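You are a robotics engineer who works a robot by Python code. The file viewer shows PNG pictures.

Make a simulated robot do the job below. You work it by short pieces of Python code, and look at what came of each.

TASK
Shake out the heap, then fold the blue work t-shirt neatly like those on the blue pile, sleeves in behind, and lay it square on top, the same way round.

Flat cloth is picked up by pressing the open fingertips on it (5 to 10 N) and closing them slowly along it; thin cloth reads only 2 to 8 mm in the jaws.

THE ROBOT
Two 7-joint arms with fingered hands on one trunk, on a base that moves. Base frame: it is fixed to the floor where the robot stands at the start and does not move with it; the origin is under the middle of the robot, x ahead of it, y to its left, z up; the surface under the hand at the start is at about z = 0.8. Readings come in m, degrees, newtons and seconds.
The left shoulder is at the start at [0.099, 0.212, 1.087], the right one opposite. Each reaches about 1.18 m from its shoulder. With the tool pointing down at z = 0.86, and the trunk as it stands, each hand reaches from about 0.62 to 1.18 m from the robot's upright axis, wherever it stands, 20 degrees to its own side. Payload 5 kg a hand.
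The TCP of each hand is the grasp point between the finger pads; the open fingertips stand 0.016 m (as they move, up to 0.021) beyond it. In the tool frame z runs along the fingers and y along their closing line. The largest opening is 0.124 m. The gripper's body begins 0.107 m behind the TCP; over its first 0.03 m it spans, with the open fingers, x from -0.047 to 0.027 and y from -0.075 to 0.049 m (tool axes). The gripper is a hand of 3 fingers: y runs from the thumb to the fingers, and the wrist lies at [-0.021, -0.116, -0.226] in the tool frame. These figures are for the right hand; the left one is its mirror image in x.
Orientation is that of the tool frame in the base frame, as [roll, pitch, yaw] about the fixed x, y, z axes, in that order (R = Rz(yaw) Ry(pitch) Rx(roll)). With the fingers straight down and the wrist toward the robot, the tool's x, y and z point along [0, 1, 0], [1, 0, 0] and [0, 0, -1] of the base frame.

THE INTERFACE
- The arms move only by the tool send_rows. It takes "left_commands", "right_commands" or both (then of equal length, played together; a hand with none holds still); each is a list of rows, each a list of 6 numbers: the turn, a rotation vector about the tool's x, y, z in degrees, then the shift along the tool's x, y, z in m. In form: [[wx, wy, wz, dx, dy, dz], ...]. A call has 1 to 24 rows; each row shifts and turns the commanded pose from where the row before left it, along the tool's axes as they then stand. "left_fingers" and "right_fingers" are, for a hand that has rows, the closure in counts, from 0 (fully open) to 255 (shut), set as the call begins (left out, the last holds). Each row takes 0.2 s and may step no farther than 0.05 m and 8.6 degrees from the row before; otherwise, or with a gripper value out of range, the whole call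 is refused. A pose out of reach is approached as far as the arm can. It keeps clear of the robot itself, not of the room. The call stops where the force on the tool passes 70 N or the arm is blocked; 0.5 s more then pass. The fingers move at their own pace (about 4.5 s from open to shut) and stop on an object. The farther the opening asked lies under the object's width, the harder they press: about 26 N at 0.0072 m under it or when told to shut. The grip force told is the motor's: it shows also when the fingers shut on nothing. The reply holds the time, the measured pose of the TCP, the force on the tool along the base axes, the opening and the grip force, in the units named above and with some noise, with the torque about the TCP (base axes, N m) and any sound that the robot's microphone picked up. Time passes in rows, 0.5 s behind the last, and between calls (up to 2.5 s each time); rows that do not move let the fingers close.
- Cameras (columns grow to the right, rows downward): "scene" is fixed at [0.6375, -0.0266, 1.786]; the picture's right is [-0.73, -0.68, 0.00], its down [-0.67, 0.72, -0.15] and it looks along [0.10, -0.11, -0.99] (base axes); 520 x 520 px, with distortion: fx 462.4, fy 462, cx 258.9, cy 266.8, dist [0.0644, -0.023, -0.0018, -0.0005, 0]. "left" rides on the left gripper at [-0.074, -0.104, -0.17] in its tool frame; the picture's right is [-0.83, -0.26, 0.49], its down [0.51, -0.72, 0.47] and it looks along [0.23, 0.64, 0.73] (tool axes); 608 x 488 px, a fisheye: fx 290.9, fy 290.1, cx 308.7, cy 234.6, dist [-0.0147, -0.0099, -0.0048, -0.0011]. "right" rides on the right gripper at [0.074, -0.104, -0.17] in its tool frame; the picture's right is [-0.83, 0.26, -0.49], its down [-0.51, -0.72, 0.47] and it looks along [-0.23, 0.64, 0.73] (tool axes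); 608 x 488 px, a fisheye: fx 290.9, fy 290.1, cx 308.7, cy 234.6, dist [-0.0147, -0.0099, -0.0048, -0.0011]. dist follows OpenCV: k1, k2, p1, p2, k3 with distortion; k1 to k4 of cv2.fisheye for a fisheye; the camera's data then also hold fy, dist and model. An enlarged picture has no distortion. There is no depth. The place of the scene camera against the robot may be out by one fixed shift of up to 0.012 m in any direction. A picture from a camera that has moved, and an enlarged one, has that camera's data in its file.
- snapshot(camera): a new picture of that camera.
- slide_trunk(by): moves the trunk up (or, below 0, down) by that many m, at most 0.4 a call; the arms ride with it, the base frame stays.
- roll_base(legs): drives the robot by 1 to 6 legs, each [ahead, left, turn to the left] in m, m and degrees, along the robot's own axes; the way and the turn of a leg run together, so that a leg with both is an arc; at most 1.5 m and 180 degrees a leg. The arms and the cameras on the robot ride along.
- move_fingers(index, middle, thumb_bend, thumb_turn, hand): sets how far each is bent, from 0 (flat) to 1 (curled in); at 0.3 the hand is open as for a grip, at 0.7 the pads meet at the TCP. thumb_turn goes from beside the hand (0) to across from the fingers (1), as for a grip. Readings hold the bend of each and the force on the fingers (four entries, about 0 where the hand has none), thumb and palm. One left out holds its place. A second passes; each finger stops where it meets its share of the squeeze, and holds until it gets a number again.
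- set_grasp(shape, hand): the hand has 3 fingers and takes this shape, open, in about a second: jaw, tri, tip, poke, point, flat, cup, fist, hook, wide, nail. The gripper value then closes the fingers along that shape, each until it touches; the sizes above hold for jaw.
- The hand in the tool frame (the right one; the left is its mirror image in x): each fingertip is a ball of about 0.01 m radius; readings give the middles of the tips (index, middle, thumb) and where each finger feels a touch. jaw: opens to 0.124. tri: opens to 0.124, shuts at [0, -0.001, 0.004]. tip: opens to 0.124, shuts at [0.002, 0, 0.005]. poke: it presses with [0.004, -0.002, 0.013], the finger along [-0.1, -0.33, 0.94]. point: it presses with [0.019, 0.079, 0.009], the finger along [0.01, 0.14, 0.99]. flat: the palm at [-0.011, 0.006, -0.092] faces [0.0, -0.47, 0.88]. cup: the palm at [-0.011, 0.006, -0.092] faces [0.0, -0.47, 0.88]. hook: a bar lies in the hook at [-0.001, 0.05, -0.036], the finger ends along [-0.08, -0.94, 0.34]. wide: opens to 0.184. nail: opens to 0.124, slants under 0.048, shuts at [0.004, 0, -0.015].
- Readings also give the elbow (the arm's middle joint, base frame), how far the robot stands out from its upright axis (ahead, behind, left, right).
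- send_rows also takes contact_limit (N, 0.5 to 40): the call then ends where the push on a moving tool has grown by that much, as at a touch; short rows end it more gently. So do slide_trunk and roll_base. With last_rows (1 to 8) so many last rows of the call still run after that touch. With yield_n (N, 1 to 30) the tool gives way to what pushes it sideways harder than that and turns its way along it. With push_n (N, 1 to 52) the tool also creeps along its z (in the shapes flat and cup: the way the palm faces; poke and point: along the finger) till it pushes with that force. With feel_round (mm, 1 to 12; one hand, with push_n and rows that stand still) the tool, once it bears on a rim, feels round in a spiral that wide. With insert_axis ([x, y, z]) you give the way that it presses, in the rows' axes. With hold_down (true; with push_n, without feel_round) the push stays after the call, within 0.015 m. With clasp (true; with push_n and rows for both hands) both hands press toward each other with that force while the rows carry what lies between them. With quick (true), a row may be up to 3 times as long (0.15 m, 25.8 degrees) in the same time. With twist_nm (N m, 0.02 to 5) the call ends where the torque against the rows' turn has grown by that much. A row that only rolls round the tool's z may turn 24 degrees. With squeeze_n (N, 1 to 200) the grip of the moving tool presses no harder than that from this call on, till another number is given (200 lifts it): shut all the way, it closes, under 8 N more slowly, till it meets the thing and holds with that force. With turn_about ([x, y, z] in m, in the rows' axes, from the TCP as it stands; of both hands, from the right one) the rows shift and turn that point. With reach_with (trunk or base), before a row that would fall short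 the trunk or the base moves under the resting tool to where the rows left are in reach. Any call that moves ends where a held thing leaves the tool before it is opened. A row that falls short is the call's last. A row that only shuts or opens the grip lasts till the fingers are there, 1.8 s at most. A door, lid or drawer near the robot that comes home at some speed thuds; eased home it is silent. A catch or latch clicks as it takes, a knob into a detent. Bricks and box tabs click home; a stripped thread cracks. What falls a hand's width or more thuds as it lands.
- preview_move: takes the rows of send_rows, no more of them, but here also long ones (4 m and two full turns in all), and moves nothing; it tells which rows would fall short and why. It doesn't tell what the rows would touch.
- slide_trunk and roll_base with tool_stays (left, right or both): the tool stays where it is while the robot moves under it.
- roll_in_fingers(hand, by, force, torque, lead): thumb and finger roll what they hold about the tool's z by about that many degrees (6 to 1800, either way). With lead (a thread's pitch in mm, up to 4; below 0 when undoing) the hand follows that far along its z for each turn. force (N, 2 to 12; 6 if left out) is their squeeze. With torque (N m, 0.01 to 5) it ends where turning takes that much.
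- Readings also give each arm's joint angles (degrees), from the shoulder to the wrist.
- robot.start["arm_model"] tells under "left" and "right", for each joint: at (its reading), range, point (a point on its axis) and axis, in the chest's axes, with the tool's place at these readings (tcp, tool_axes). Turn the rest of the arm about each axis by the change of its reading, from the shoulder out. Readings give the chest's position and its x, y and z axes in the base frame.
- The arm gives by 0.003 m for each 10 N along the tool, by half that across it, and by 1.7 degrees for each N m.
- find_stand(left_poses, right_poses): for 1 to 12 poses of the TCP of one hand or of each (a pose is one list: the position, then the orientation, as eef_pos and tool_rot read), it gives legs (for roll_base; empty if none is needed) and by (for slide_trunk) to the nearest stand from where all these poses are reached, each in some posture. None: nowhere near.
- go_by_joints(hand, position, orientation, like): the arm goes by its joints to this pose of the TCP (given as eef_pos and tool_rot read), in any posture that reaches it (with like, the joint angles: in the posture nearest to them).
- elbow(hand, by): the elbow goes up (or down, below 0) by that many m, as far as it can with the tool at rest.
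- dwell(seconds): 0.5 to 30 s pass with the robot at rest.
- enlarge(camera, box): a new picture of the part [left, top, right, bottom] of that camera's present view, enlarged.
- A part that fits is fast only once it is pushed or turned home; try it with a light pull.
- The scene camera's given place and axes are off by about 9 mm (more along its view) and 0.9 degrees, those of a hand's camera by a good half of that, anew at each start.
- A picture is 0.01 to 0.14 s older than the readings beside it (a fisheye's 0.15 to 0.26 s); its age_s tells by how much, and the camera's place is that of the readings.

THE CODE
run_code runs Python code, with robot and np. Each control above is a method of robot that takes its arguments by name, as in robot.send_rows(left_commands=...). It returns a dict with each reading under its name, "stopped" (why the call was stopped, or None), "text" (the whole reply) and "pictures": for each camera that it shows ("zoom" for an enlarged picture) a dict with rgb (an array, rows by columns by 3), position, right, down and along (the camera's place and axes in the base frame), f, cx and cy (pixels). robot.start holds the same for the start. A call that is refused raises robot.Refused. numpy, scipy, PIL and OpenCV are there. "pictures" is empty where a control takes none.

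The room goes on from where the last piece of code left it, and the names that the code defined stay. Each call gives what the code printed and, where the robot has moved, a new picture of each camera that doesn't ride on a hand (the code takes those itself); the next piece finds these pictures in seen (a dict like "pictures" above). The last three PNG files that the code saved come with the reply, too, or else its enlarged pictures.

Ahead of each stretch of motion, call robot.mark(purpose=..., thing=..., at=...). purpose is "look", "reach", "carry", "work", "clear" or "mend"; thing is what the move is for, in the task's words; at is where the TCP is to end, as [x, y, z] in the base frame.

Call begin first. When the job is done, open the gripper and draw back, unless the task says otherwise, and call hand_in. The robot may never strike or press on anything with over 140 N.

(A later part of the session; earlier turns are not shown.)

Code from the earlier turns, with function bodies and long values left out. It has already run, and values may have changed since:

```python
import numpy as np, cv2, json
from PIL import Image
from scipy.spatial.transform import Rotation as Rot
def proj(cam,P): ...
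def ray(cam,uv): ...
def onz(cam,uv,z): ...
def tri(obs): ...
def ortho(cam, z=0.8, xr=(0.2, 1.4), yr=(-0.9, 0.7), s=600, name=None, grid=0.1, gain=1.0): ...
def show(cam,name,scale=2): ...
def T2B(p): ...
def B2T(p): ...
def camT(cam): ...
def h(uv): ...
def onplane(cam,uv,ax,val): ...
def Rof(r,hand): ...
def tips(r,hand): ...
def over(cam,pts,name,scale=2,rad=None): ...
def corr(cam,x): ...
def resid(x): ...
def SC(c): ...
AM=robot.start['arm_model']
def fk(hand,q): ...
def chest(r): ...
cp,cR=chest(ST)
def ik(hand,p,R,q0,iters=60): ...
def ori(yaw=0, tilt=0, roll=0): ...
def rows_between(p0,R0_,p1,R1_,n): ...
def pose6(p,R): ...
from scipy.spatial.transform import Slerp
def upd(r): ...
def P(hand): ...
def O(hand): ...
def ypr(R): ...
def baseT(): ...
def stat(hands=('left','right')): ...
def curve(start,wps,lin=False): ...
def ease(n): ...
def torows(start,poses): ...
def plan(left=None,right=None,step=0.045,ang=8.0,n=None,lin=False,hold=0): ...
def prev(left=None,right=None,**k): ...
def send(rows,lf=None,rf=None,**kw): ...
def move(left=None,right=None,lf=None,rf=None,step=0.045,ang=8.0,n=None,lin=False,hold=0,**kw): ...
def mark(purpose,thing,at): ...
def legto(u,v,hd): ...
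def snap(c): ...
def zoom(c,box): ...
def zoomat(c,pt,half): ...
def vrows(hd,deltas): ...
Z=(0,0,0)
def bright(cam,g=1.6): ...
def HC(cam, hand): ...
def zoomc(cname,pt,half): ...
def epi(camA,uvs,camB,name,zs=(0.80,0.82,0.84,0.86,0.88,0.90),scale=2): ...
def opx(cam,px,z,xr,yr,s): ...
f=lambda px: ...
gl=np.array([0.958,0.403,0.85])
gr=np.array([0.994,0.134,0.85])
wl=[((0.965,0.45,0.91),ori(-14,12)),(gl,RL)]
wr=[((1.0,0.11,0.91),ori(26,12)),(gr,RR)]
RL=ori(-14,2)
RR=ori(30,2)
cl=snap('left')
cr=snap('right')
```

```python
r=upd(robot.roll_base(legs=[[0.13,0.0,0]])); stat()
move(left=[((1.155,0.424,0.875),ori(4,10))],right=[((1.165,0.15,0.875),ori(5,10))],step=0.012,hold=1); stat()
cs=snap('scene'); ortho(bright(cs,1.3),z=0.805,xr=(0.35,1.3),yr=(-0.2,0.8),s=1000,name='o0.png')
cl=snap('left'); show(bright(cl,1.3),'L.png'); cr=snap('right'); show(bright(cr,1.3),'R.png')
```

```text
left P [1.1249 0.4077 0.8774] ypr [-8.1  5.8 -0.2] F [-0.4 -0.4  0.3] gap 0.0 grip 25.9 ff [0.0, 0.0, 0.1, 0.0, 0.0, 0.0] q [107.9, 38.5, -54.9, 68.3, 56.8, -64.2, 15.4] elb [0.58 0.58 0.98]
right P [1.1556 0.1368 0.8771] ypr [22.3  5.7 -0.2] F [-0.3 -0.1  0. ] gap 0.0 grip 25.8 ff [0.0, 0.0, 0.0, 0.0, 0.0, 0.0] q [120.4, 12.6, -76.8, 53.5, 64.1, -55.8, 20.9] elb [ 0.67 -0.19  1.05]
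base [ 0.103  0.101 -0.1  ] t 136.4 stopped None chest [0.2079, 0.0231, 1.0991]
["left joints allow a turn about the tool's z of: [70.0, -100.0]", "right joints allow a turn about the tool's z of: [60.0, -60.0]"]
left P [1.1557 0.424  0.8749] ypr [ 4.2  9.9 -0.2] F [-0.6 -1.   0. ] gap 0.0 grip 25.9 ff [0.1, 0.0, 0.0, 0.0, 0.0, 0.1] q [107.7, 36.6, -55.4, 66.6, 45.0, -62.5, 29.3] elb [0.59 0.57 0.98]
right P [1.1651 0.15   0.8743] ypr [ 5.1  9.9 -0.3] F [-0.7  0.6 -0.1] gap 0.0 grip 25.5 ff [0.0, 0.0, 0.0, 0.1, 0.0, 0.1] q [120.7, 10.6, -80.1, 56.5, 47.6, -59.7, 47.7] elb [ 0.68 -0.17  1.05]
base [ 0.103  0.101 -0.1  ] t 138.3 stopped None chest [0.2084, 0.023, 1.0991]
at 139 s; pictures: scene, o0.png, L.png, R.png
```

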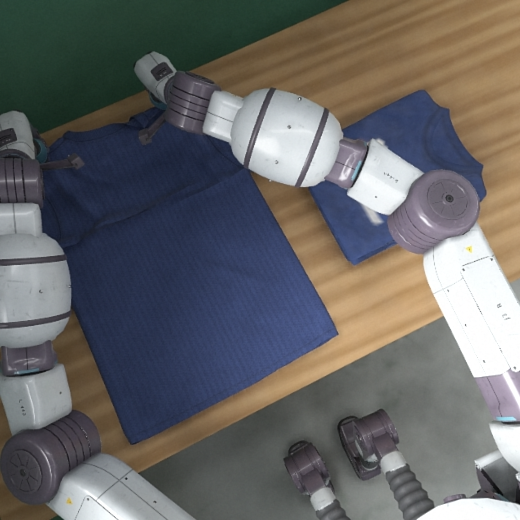

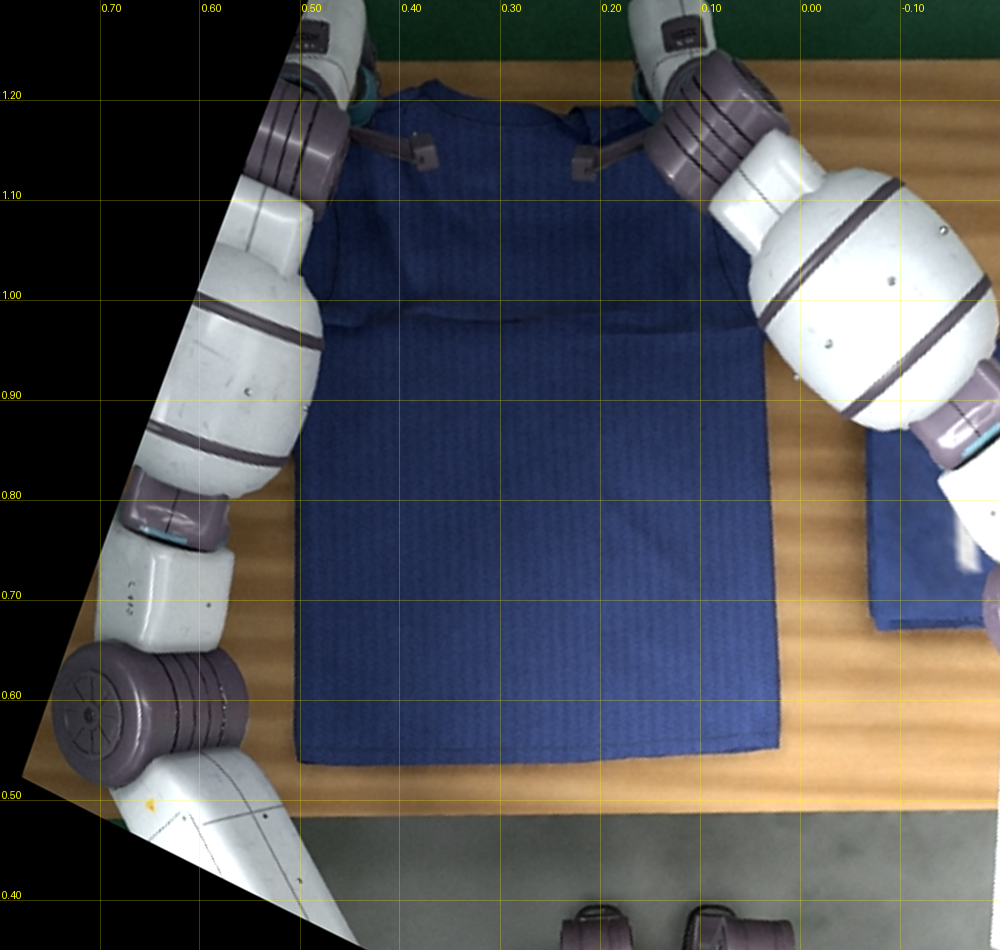

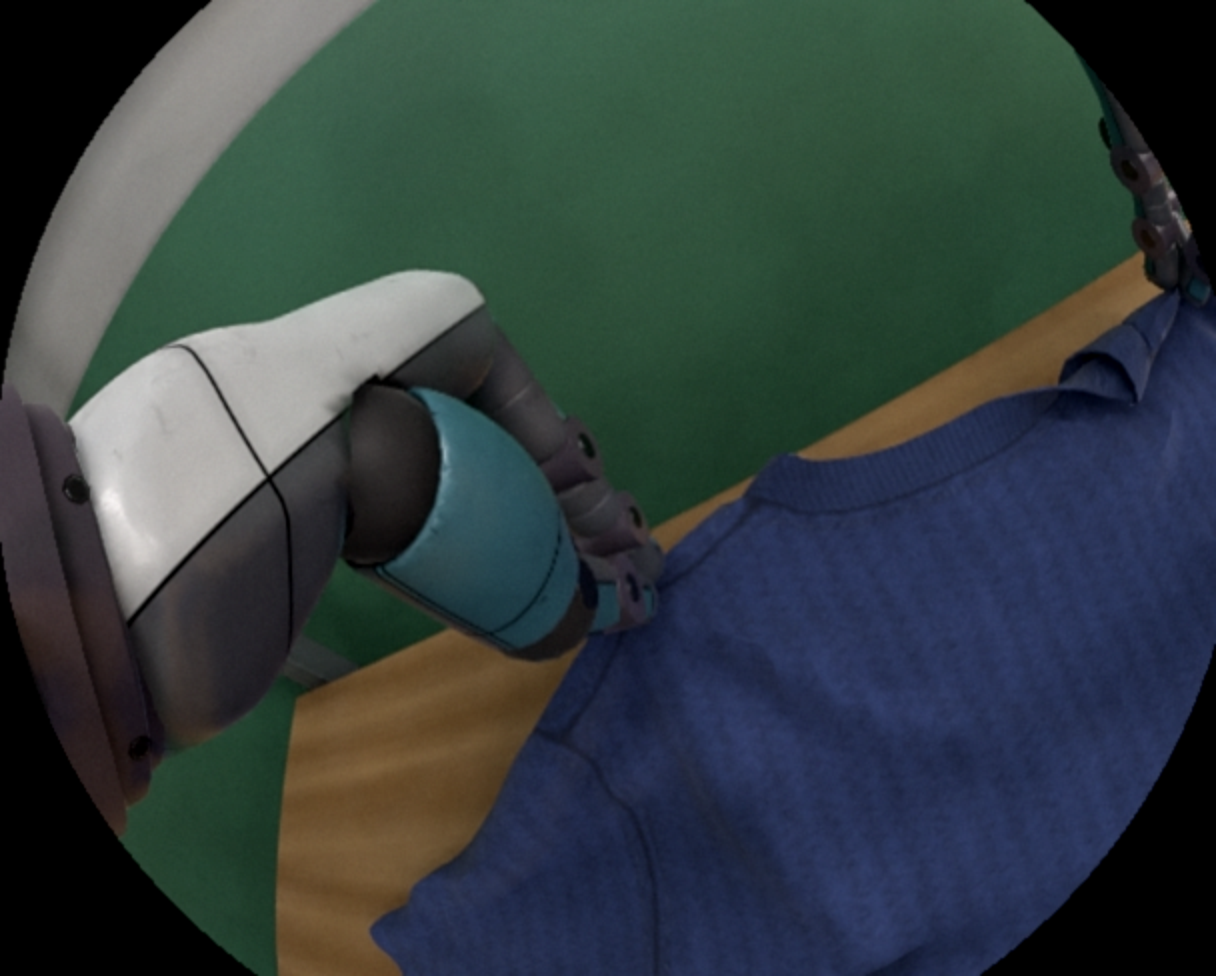

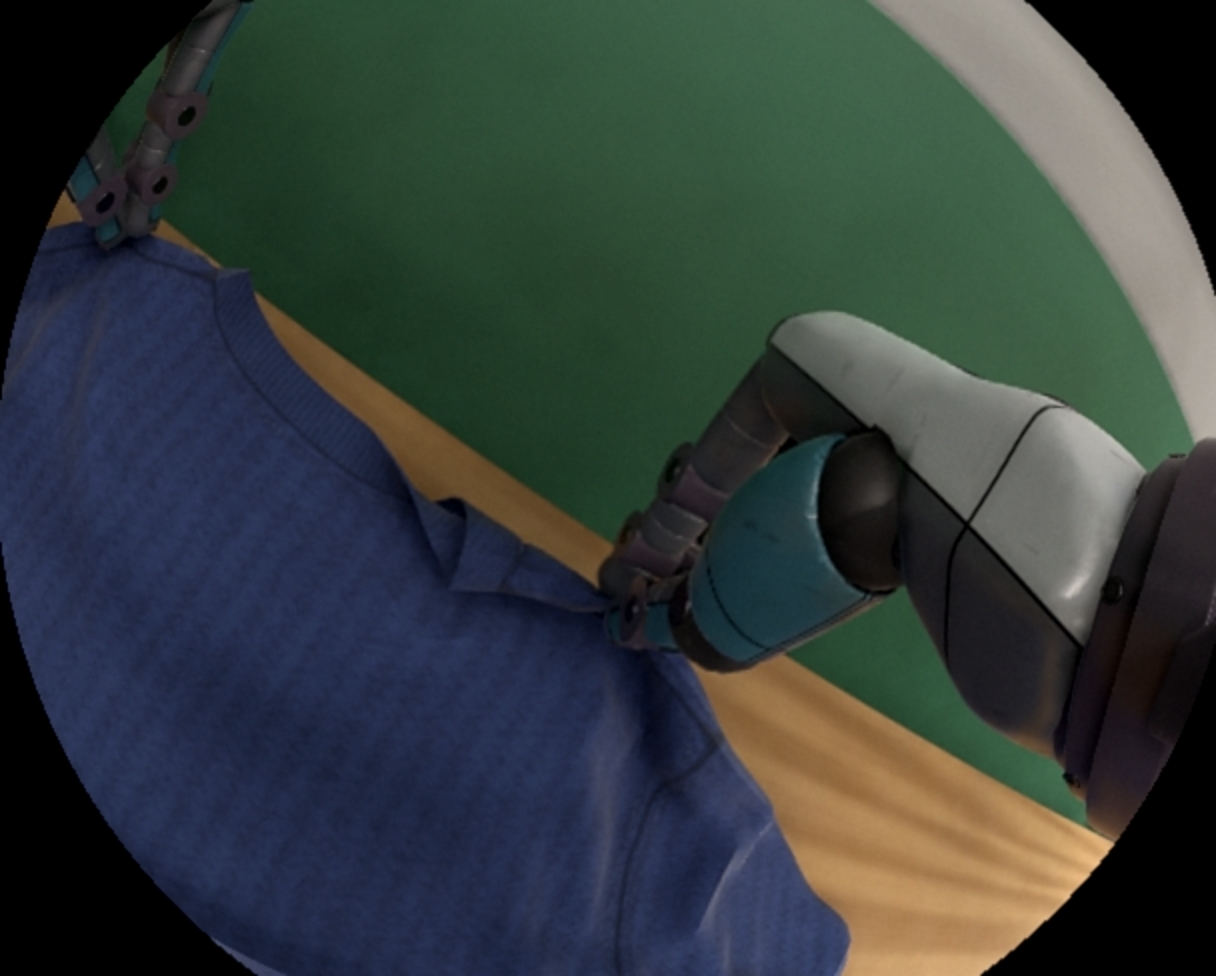

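```python
a=zoom('scene',[60,120,260,320]); show(bright(a,2.0),'z1.png')
b=zoom('left',[380,300,608,488]); show(bright(b,2.0),'z2.png')
c=zoom('right',[40,300,320,488]); show(bright(c,2.0),'z3.png')
```

```text
at 139 s; pictures: z1.png, z2.png, z3.png
```

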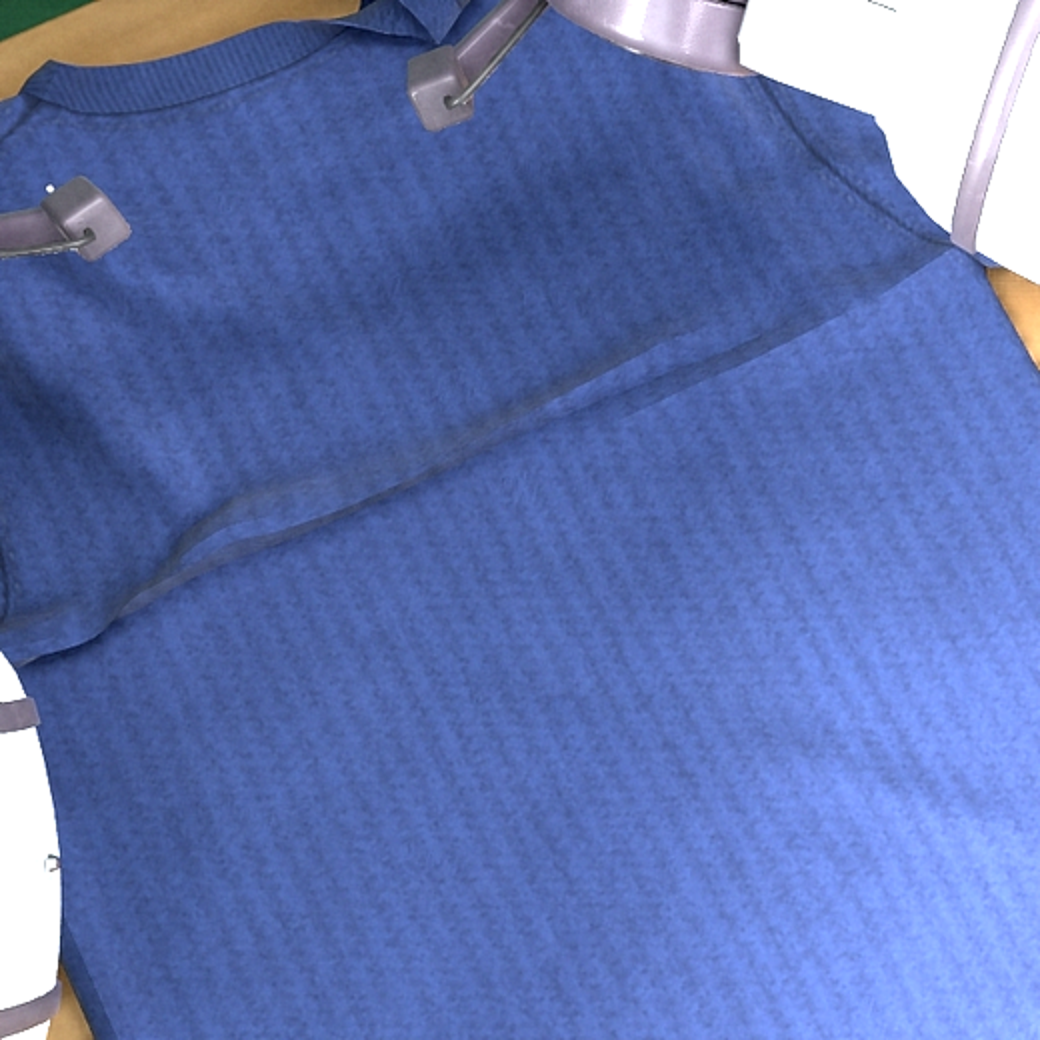

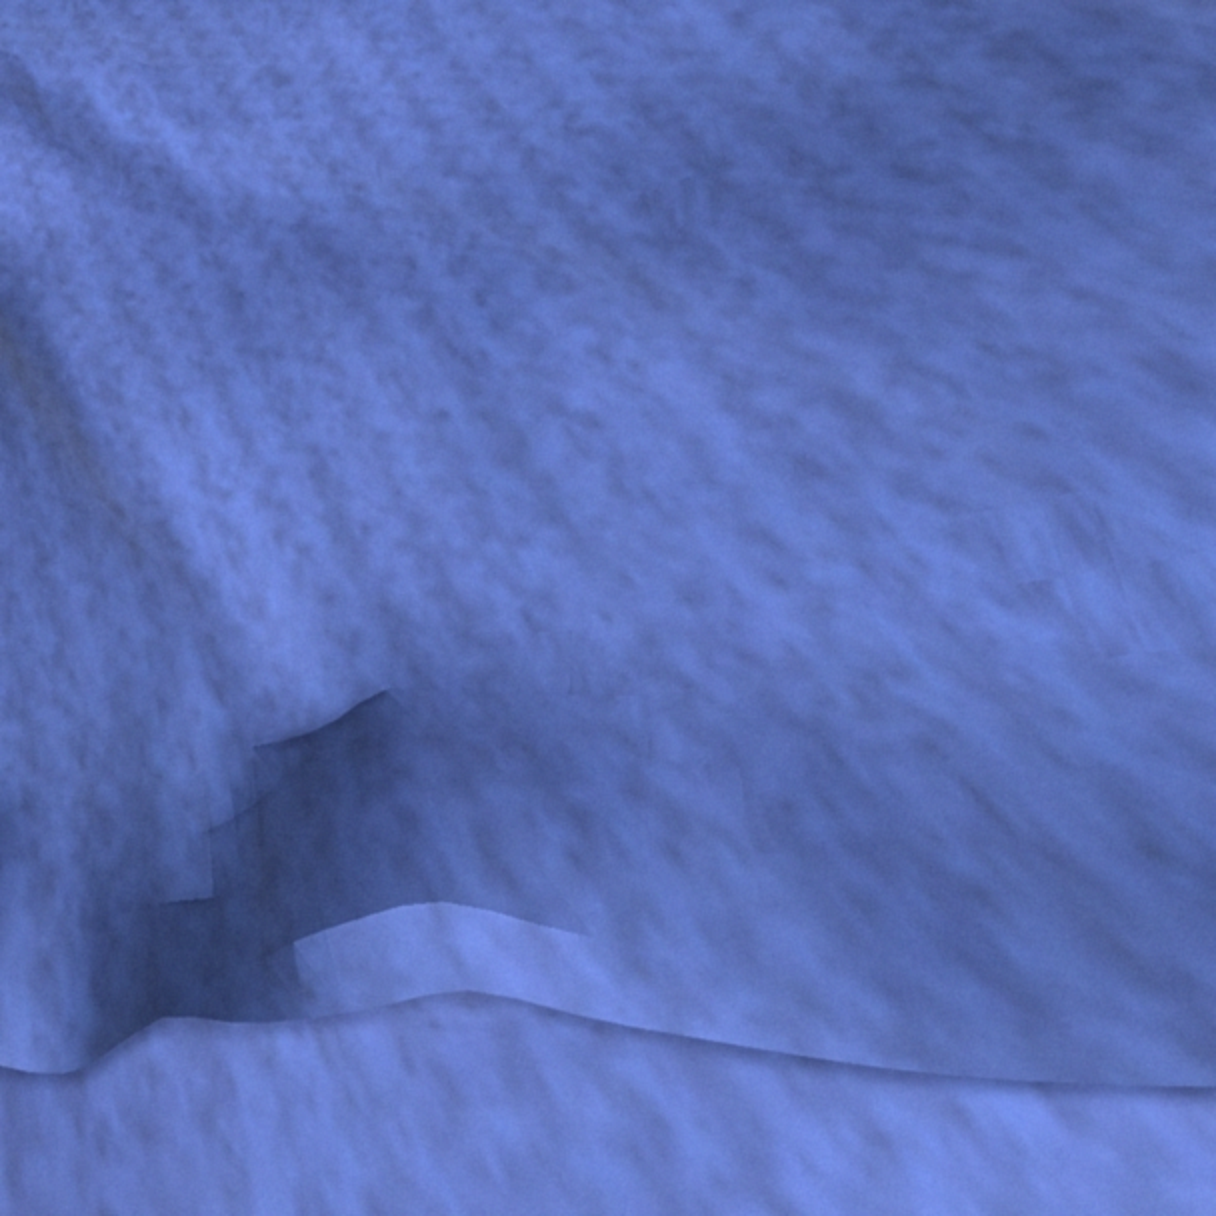

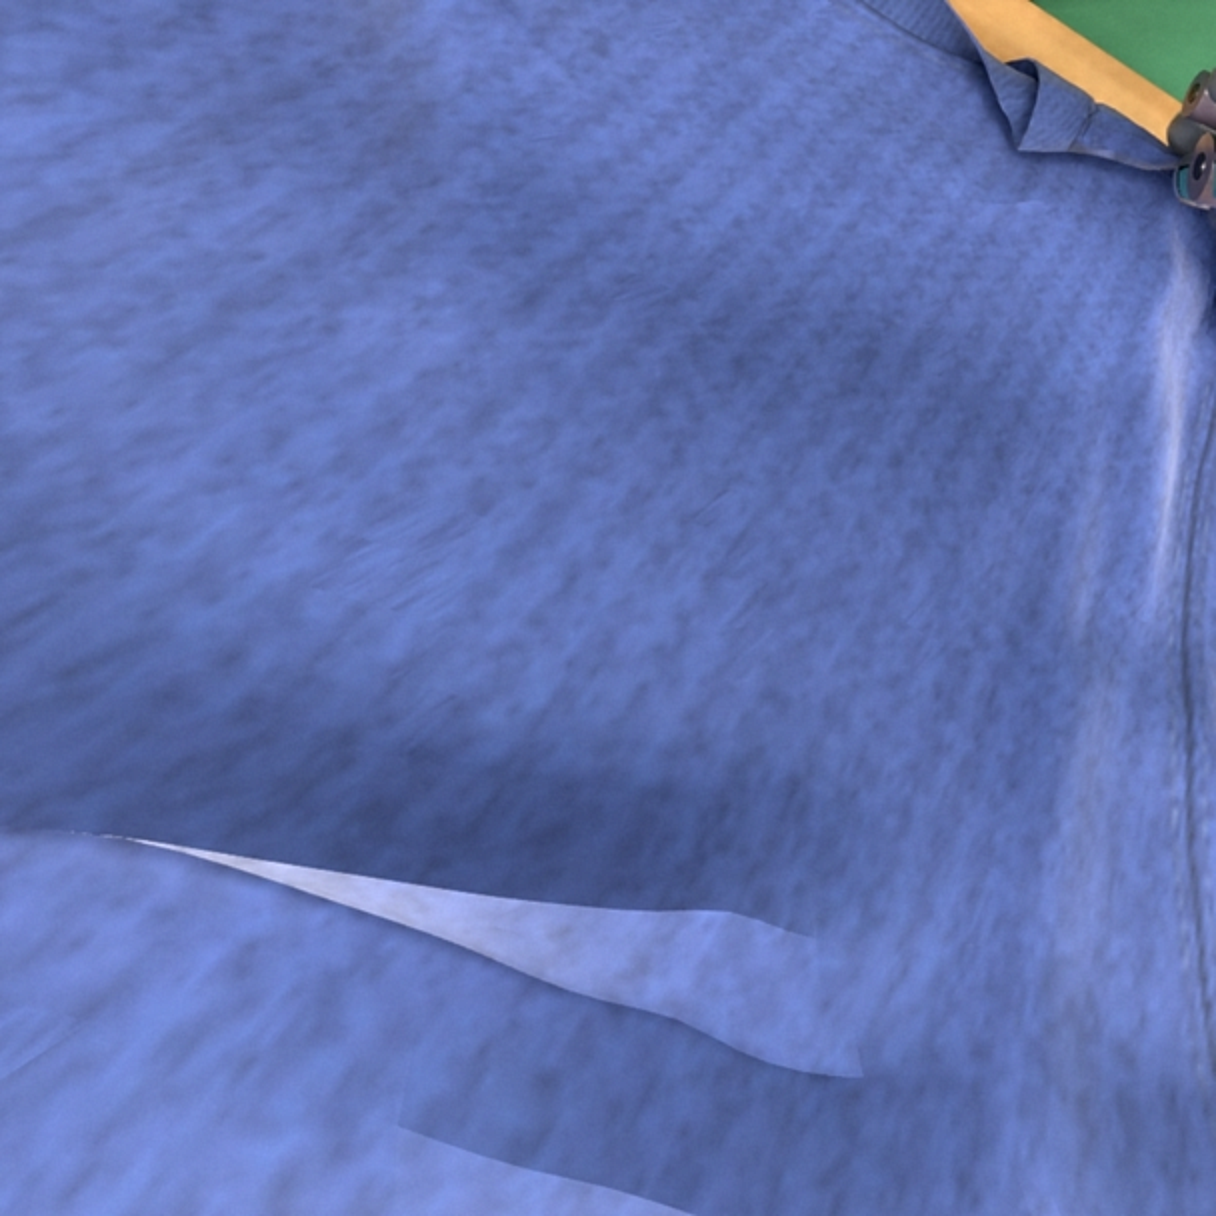

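```python
wl=[((1.166,0.426,0.845),ori(10,6)),((1.172,0.427,0.823),ori(12,4))]
wr=[((1.174,0.148,0.848),ori(-12,4)),((1.180,0.147,0.826),ori(-22,2))]
prev(left=wl,right=wr)
move(left=wl,right=wr,step=0.012,ang=5,hold=1); stat()
cl=snap('left'); show(bright(cl,1.5),'L.png',1); cr=snap('right'); show(bright(cr,1.5),'R.png')
```

```text
4 rows; every row is in reach
left fingertips at the last pose, as now bent (base frame): [[1.246, -0.03, 0.819], [1.253, -0.008, 0.818], [1.238, -0.02, 0.818]]
right fingertips at the last pose, as now bent (base frame): [[1.162, -0.281, 0.821], [1.146, -0.299, 0.821], [1.145, -0.279, 0.821]]
["left joints allow a turn about the tool's z of: [60.0, -70.0]", "right joints allow a turn about the tool's z of: [10.0, -60.0]"]
left P [1.1714 0.427  0.8226] ypr [11.6  4.2  0.1] F [-0.5 -1.   0. ] gap 0.0 grip 25.9 ff [0.0, 0.0, 0.1, 0.0, 0.1, 0.0] q [108.0, 31.2, -56.3, 56.7, 42.1, -65.1, 33.0] elb [0.61 0.53 0.97]
right P [1.1801 0.1477 0.8266] ypr [-22.4   1.9   0.3] F [-0.2  0.   1.5] gap 0.0 grip 25.9 ff [0.1, 0.1, 0.0, 0.0, 0.1, 0.0] q [121.0, -3.5, -81.1, 32.3, 45.4, -70.5, 63.5] elb [ 0.68 -0.05  1.05]
base [ 0.103  0.101 -0.1  ] t 140.9 stopped None chest [0.2083, 0.023, 1.0991]
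at 142 s; pictures: scene, L.png, R.png
```

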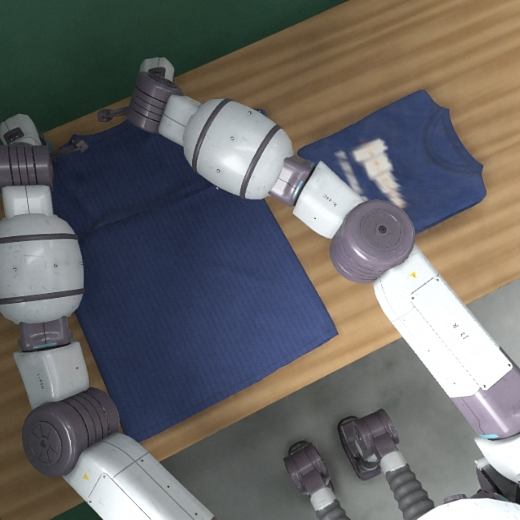

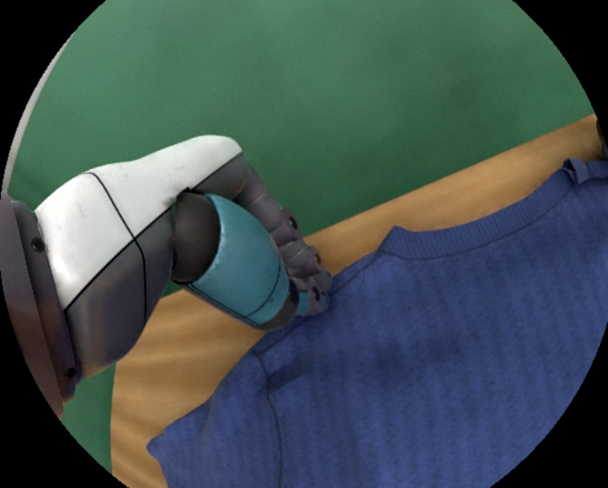

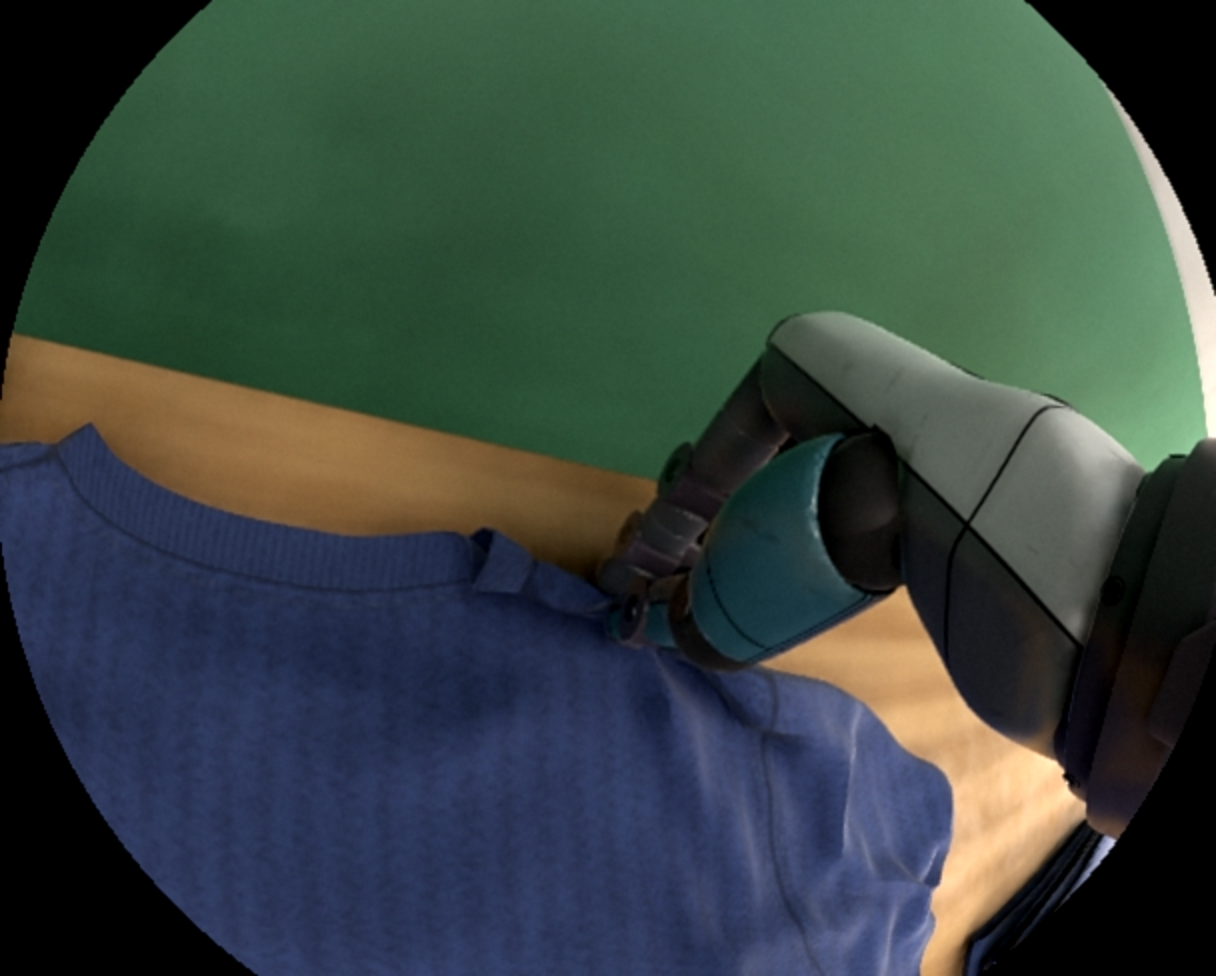

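```python
mark('clear','shoulders of the blue work t-shirt',(1.12,0.10,0.92))
def release(hands,up=0.04,to=190,hold=2,dirs=None):
    rows={}
    for hd in hands:
        d=np.zeros(3) if dirs is None else np.array(dirs[hd],float)
        rows[hd]=vrows(hd,[Z]*hold+[d*.3+[0,0,up*.2],d*.4+[0,0,up*.35],d*.3+[0,0,up*.45]])
    return send(rows,lf=to if 'left' in hands else None,rf=to if 'right' in hands else None)
release(['left','right'],up=0.05,to=185,dirs={'left':(0.003,0,0),'right':(0.003,0,0)}); stat()
cl=snap('left'); show(bright(cl,1.5),'L.png'); cr=snap('right'); show(bright(cr,1.5),'R.png')
```

```text
["left joints allow a turn about the tool's z of: [60.0, -70.0]", "right joints allow a turn about the tool's z of: [10.0, -60.0]"]
left P [1.1755 0.4272 0.8719] ypr [11.6  4.1  0.1] F [ 0.  -0.3 -0.2] gap 0.033 grip 0.1 ff [0.0, 0.1, 0.0, 0.1, 0.0, 0.1] q [111.8, 31.0, -56.7, 56.0, 43.9, -67.9, 31.8] elb [0.62 0.53 1.  ]
right P [1.1844 0.148  0.8753] ypr [-22.3   1.9   0.2] F [-0.2  0.2  0.1] gap 0.0363 grip 0.0 ff [0.0, 0.0, 0.0, 0.0, 0.0, 0.0] q [123.9, -4.2, -79.0, 30.8, 46.0, -72.7, 60.8] elb [ 0.68 -0.05  1.08]
base [ 0.103  0.101 -0.1  ] t 144.6 stopped None chest [0.2093, 0.0229, 1.0985]
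at 145 s; pictures: scene, L.png, R.png
```

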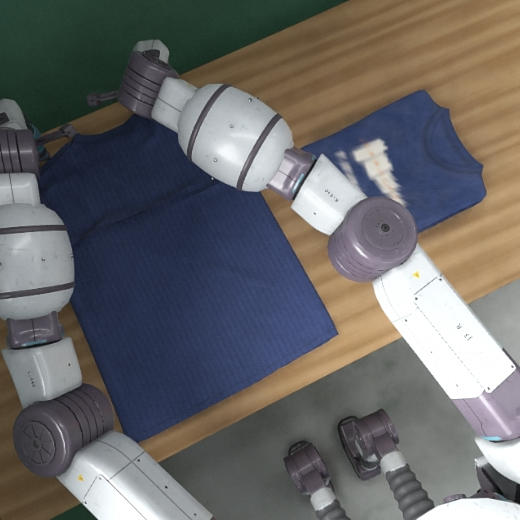

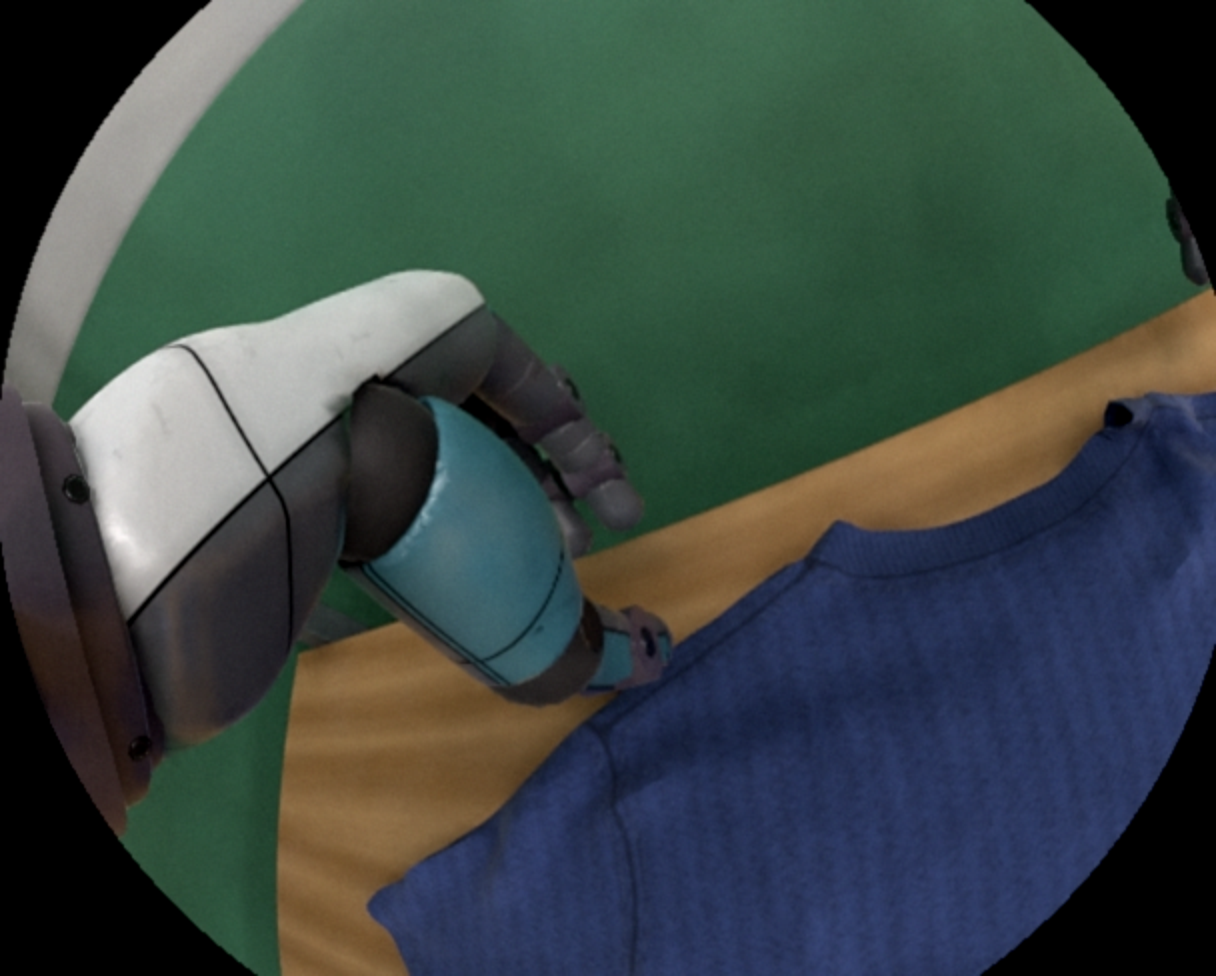

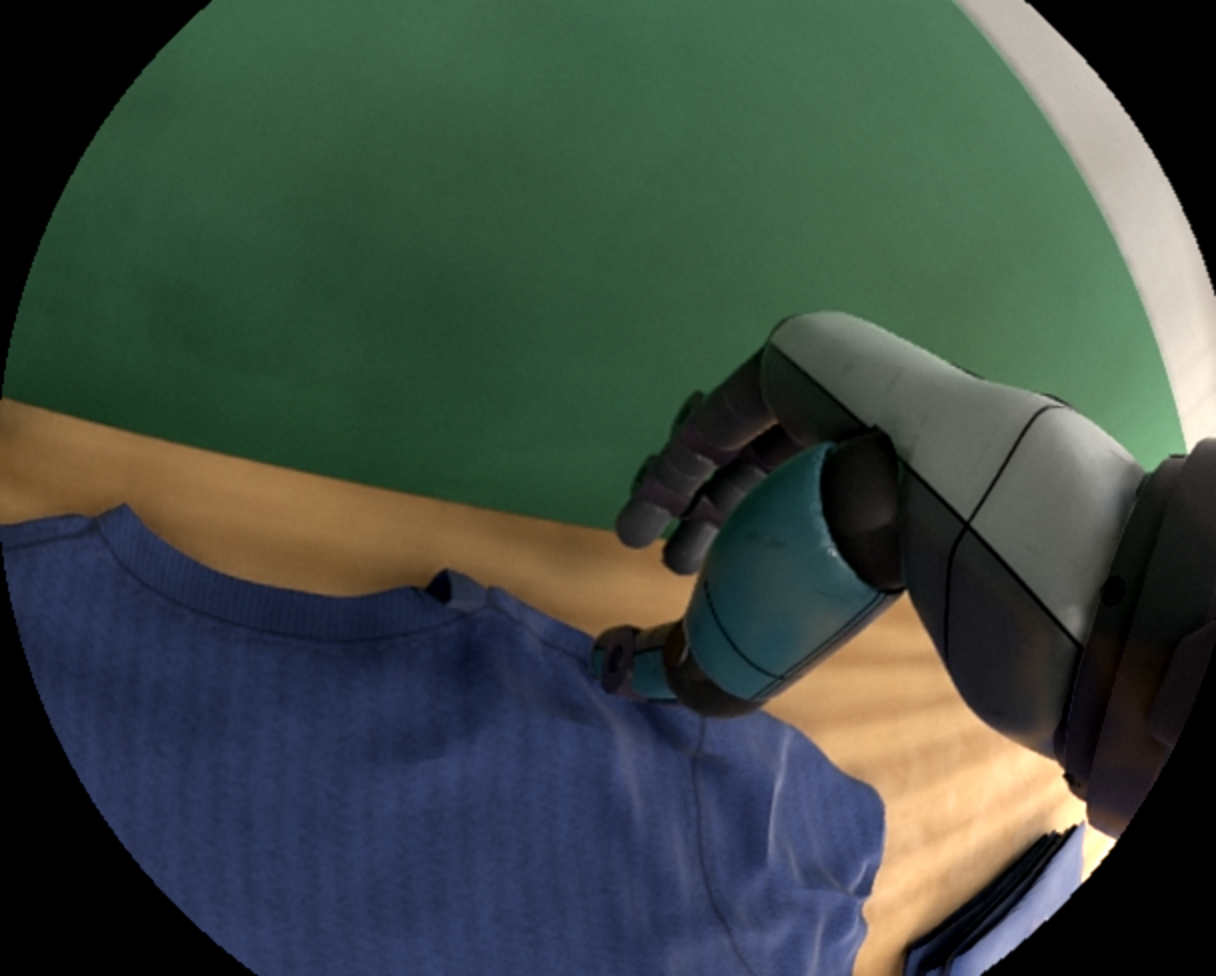

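```python
cl=HC(cl,'left'); cr=HC(cr,'right'); cs=snap('scene')
A=ortho(bright(cl,1.6),z=0.806,xr=(0.85,1.28),yr=(0.15,0.75),s=1400,grid=0.05)
B=ortho(bright(cr,1.6),z=0.806,xr=(0.85,1.28),yr=(-0.15,0.45),s=1400,grid=0.05)
W=Image.new('RGB',(A.width+B.width,A.height)); W.paste(A,(0,0)); W.paste(B,(A.width,0)); W.save('o1.png')
ortho(bright(cs,1.4),z=0.805,xr=(0.45,1.3),yr=(-0.15,0.7),s=1200,grid=0.05,name='o0.png')
# vectorised IK
def rodr(a,t):
    K=np.array([[0,-a[2],a[1]],[a[2],0,-a[0]],[-a[1],a[0],0]])
    return np.eye(3)+np.sin(t)[:,None,None]*K+(1-np.cos(t))[:,None,None]*(K@K)
def fkb(hand,Q):
    m=AM[hand]; n=len(Q); R=np.tile(np.eye(3),(n,1,1)); t=np.zeros((n,3)); pts=[];axs=[]
    for i in range(7):
        p=np.array(m['point'][i]); a=np.array(m['axis'][i]); a=a/np.linalg.norm(a)
        pts.append(R@p+t); axs.append(R@a); Ri=rodr(a,np.radians(Q[:,i]-m['at'][i]))
        t=np.einsum('nij,nj->ni',R,p-Ri@p)+t; R=R@Ri
    return R@np.array(m['tcp'])+t,R@np.array(m['tool_axes']).T,np.stack(pts,1),np.stack(axs,1)
def ikb(hand,Pp,Rr,iters=45):
    rg=np.array(AM[hand]['range']); mid=rg.mean(1); half=(rg[:,1]-rg[:,0])/2; n=len(Pp)
    Q=np.tile(np.array([110,40,-55,95,60,-75,20.]),(n,1))
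    for it in range(iters):
        pp,RR_,pts,axs=fkb(hand,Q)
        e=np.c_[Pp-pp,0.3*Rot.from_matrix(Rr@RR_.transpose(0,2,1)).as_rotvec()]
        J=np.concatenate([np.cross(axs,pp[:,None]-pts),0.3*axs],2).transpose(0,2,1)
        Jp=J.transpose(0,2,1)@np.linalg.inv(J@J.transpose(0,2,1)+1e-4*np.eye(6))
        s=(Q-mid)/half; g=-0.15*s**5*(it<iters-6)
        dq=np.degrees(np.einsum('nij,nj->ni',Jp,e)+g-np.einsum('nij,nj->ni',Jp@J,g))
        dq*=np.minimum(1,15/np.abs(dq).max(1))[:,None]; Q=np.clip(Q+dq,rg[:,0]+1,rg[:,1]-1)
    pp,RR_,pts,axs=fkb(hand,Q)
    err=np.linalg.norm(np.c_[Pp-pp,0.3*Rot.from_matrix(Rr@RR_.transpose(0,2,1)).as_rotvec()],axis=1)
    mg=np.minimum(Q-rg[:,0],rg[:,1]-Q).min(1); mg[err>0.004]=-1
    return Q,mg,pts
def evalb(hand,bases,poses):
    # bases (n,3) in table frame, poses list of (p,R); returns margins (n,m), joint points (n,m,7,3) in table frame
    bases=np.array(bases,float); Rb=Rot.from_euler('z',bases[:,2:3],degrees=True).as_matrix(); tb=np.c_[bases[:,:2],np.zeros(len(bases))]
    Rc=Rb@cR; tc=Rb@cp+tb
    Pp=np.stack([np.einsum('nji,nj->ni',Rc,np.array(p)-tc) for p,R in poses],1); Rr=np.stack([Rc.transpose(0,2,1)@R for p,R in poses],1)
    n,m=Pp.shape[:2]; Q,mg,pts=ikb(hand,Pp.reshape(-1,3),Rr.reshape(-1,3,3))
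    pts=np.einsum('nij,nmkj->nmki',Rc,pts.reshape(n,m,7,3))+tc[:,None,None]
    return mg.reshape(n,m),pts,Q.reshape(n,m,7)
def segd(A,B):
    t=np.linspace(0,1,6)[:,None]
    def samp(X): return np.concatenate([X[...,i:i+1,:]*(1-t)+X[...,i+1:i+2,:]*t for i in range(X.shape[-2]-1)],-2)
    a=samp(A); b=samp(B); return np.linalg.norm(a[...,:,None,:]-b[...,None,:,:],axis=-1).min((-1,-2))
def search(pl,pr,us,vs,hs,top=6):
    bases=np.array([(u,v,hh) for u in us for v in vs for hh in hs])
    ml,ptl,_=evalb('left',bases,pl); mr,ptr,_=evalb('right',bases,pr)
    def chain(pt,ps): return np.concatenate([pt[:,:,[1,3,5]],np.broadcast_to(np.array([p for p,R in ps])[None,:,None],pt[:,:,:1].shape)],2)
    d=segd(chain(ptl,pl),chain(ptr,pr)).min(1); wall=ptl[:,:,3,1].max(1); ez=np.minimum(ptl[:,:,3,2].min(1),ptr[:,:,3,2].min(1))
    sc=np.minimum(ml.min(1),mr.min(1)); sc=np.where((d>0.2)&(wall<0.8),sc,-2)
    for i in np.argsort(-sc)[:top]: print(bases[i].round(2),'score %.0f'%sc[i],'L',ml[i].round(0),'R',mr[i].round(0),'armdist %.2f wall %.2f elbz %.2f'%(d[i],wall[i],ez[i]))
import time; t0=time.time()
us=np.arange(-0.05,0.21,0.05); vs=np.arange(-0.3,0.21,0.1); hs=[-15,0,15,30]
def path(a,b,hgt,R0_,R1_=None):
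    R1_=R0_ if R1_ is None else R1_; Rm=Slerp([0,1],Rot.from_matrix([R0_,R1_]))(0.5).as_matrix()
    return [((a[0],a[1],0.816),R0_),(((a[0]+b[0])/2,(a[1]+b[1])/2,0.816+hgt),Rm),((b[0],b[1],0.825),R1_)]
print('right flap, right far');  search(path((0.57,0.035),(0.575,0.225),0.09,ori(-80,0)),path((1.08,-0.04),(1.09,0.34),0.18,ori(50,5)),us,vs,hs)
print('right flap, left far');  search(path((1.08,-0.04),(1.09,0.34),0.18,ori(-45,5)),path((0.57,0.035),(0.575,0.225),0.09,ori(85,0)),us,vs,hs)
print('left flap, right far');  search(path((0.56,0.49),(0.565,0.31),0.09,ori(-80,0)),path((1.07,0.63),(1.08,0.23),0.18,ori(50,5)),us,vs,hs)
print('left flap, left far');  search(path((1.07,0.63),(1.08,0.23),0.18,ori(-45,5)),path((0.56,0.49),(0.565,0.31),0.09,ori(85,0)),us,vs,hs)
print(time.time()-t0)
```

```text
right flap, right far
[ 0.  0. 30.] score 31 L [35. 35. 37.] R [54. 43. 31.] armdist 0.30 wall 0.61 elbz 0.94
[ 0.05  0.   30.  ] score 27 L [28. 27. 29.] R [57. 43. 50.] armdist 0.35 wall 0.63 elbz 0.93
[ 0.   0.2 15. ] score 27 L [30. 30. 27.] R [42. 41. 36.] armdist 0.25 wall 0.73 elbz 0.93
[ 0.05 -0.1  30.  ] score 27 L [27. 29. 34.] R [56. 44. 31.] armdist 0.34 wall 0.56 elbz 0.93
[ 0.05  0.1  30.  ] score 27 L [27. 28. 28.] R [57. 42. 55.] armdist 0.31 wall 0.68 elbz 0.94
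[ 0.   0.1 30. ] score 25 L [25. 33. 36.] R [53. 42. 47.] armdist 0.30 wall 0.67 elbz 0.94
right flap, left far
[  0.    0.2 -15. ] score 27 L [29. 44. 48.] R [27. 28. 30.] armdist 0.30 wall 0.55 elbz 0.94
[  0.    0.1 -15. ] score 27 L [42. 42. 43.] R [27. 30. 34.] armdist 0.29 wall 0.49 elbz 0.93
[  0.   0. -15.] score 23 L [50. 40. 31.] R [30. 33. 23.] armdist 0.22 wall 0.39 elbz 0.93
[  0.05   0.   -15.  ] score 23 L [55. 41. 47.] R [23. 28. 24.] armdist 0.26 wall 0.46 elbz 0.93
[  0.05   0.2  -15.  ] score 20 L [38. 43. 53.] R [20. 20. 23.] armdist 0.35 wall 0.61 elbz 0.93
[  0.05   0.1  -15.  ] score 20 L [49. 42. 51.] R [20. 23. 28.] armdist 0.31 wall 0.54 elbz 0.93
left flap, right far
[ 0.1  0.1 30. ] score 20 L [29. 23. 20.] R [30. 43. 55.] armdist 0.37 wall 0.79 elbz 0.94
[ 0.15  0.1  30.  ] score 13 L [22. 17. 13.] R [35. 41. 51.] armdist 0.40 wall 0.79 elbz 0.94
[ 0.2  0.  30. ] score 11 L [26. 18. 11.] R [23. 40. 48.] armdist 0.41 wall 0.70 elbz 0.95
[ 0.15  0.   30.  ] score 7 L [32. 24. 17.] R [ 7. 43. 53.] armdist 0.36 wall 0.70 elbz 0.95
[ 0.2  0.1 30. ] score 6 L [16. 10.  6.] R [38. 40. 42.] armdist 0.42 wall 0.80 elbz 0.94
[-0.05 -0.3   0.  ] score -1 L [12. 14. 29.] R [-1. -1. -1.] armdist 0.38 wall 0.38 elbz 1.00
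left flap, left far
[0.05 0.2  0.  ] score 17 L [30. 40. 40.] R [32. 23. 17.] armdist 0.21 wall 0.65 elbz 0.93
[  0.05   0.2  -15.  ] score 17 L [45. 39. 54.] R [17. 26. 26.] armdist 0.22 wall 0.69 elbz 0.94
[  0.1   0.2 -15. ] score 16 L [48. 40. 54.] R [16. 26. 19.] armdist 0.23 wall 0.74 elbz 0.93
[  0.15   0.2  -15.  ] score 13 L [53. 41. 54.] R [16. 20. 13.] armdist 0.22 wall 0.78 elbz 0.93
[0.1 0.2 0. ] score 10 L [45. 40. 46.] R [26. 17. 10.] armdist 0.24 wall 0.71 elbz 0.93
[0.15 0.2  0.  ] score 5 L [47. 40. 51.] R [21. 12.  5.] armdist 0.24 wall 0.76 elbz 0.93
2.007694721221924
at 145 s; pictures: o1.png, o0.png
```

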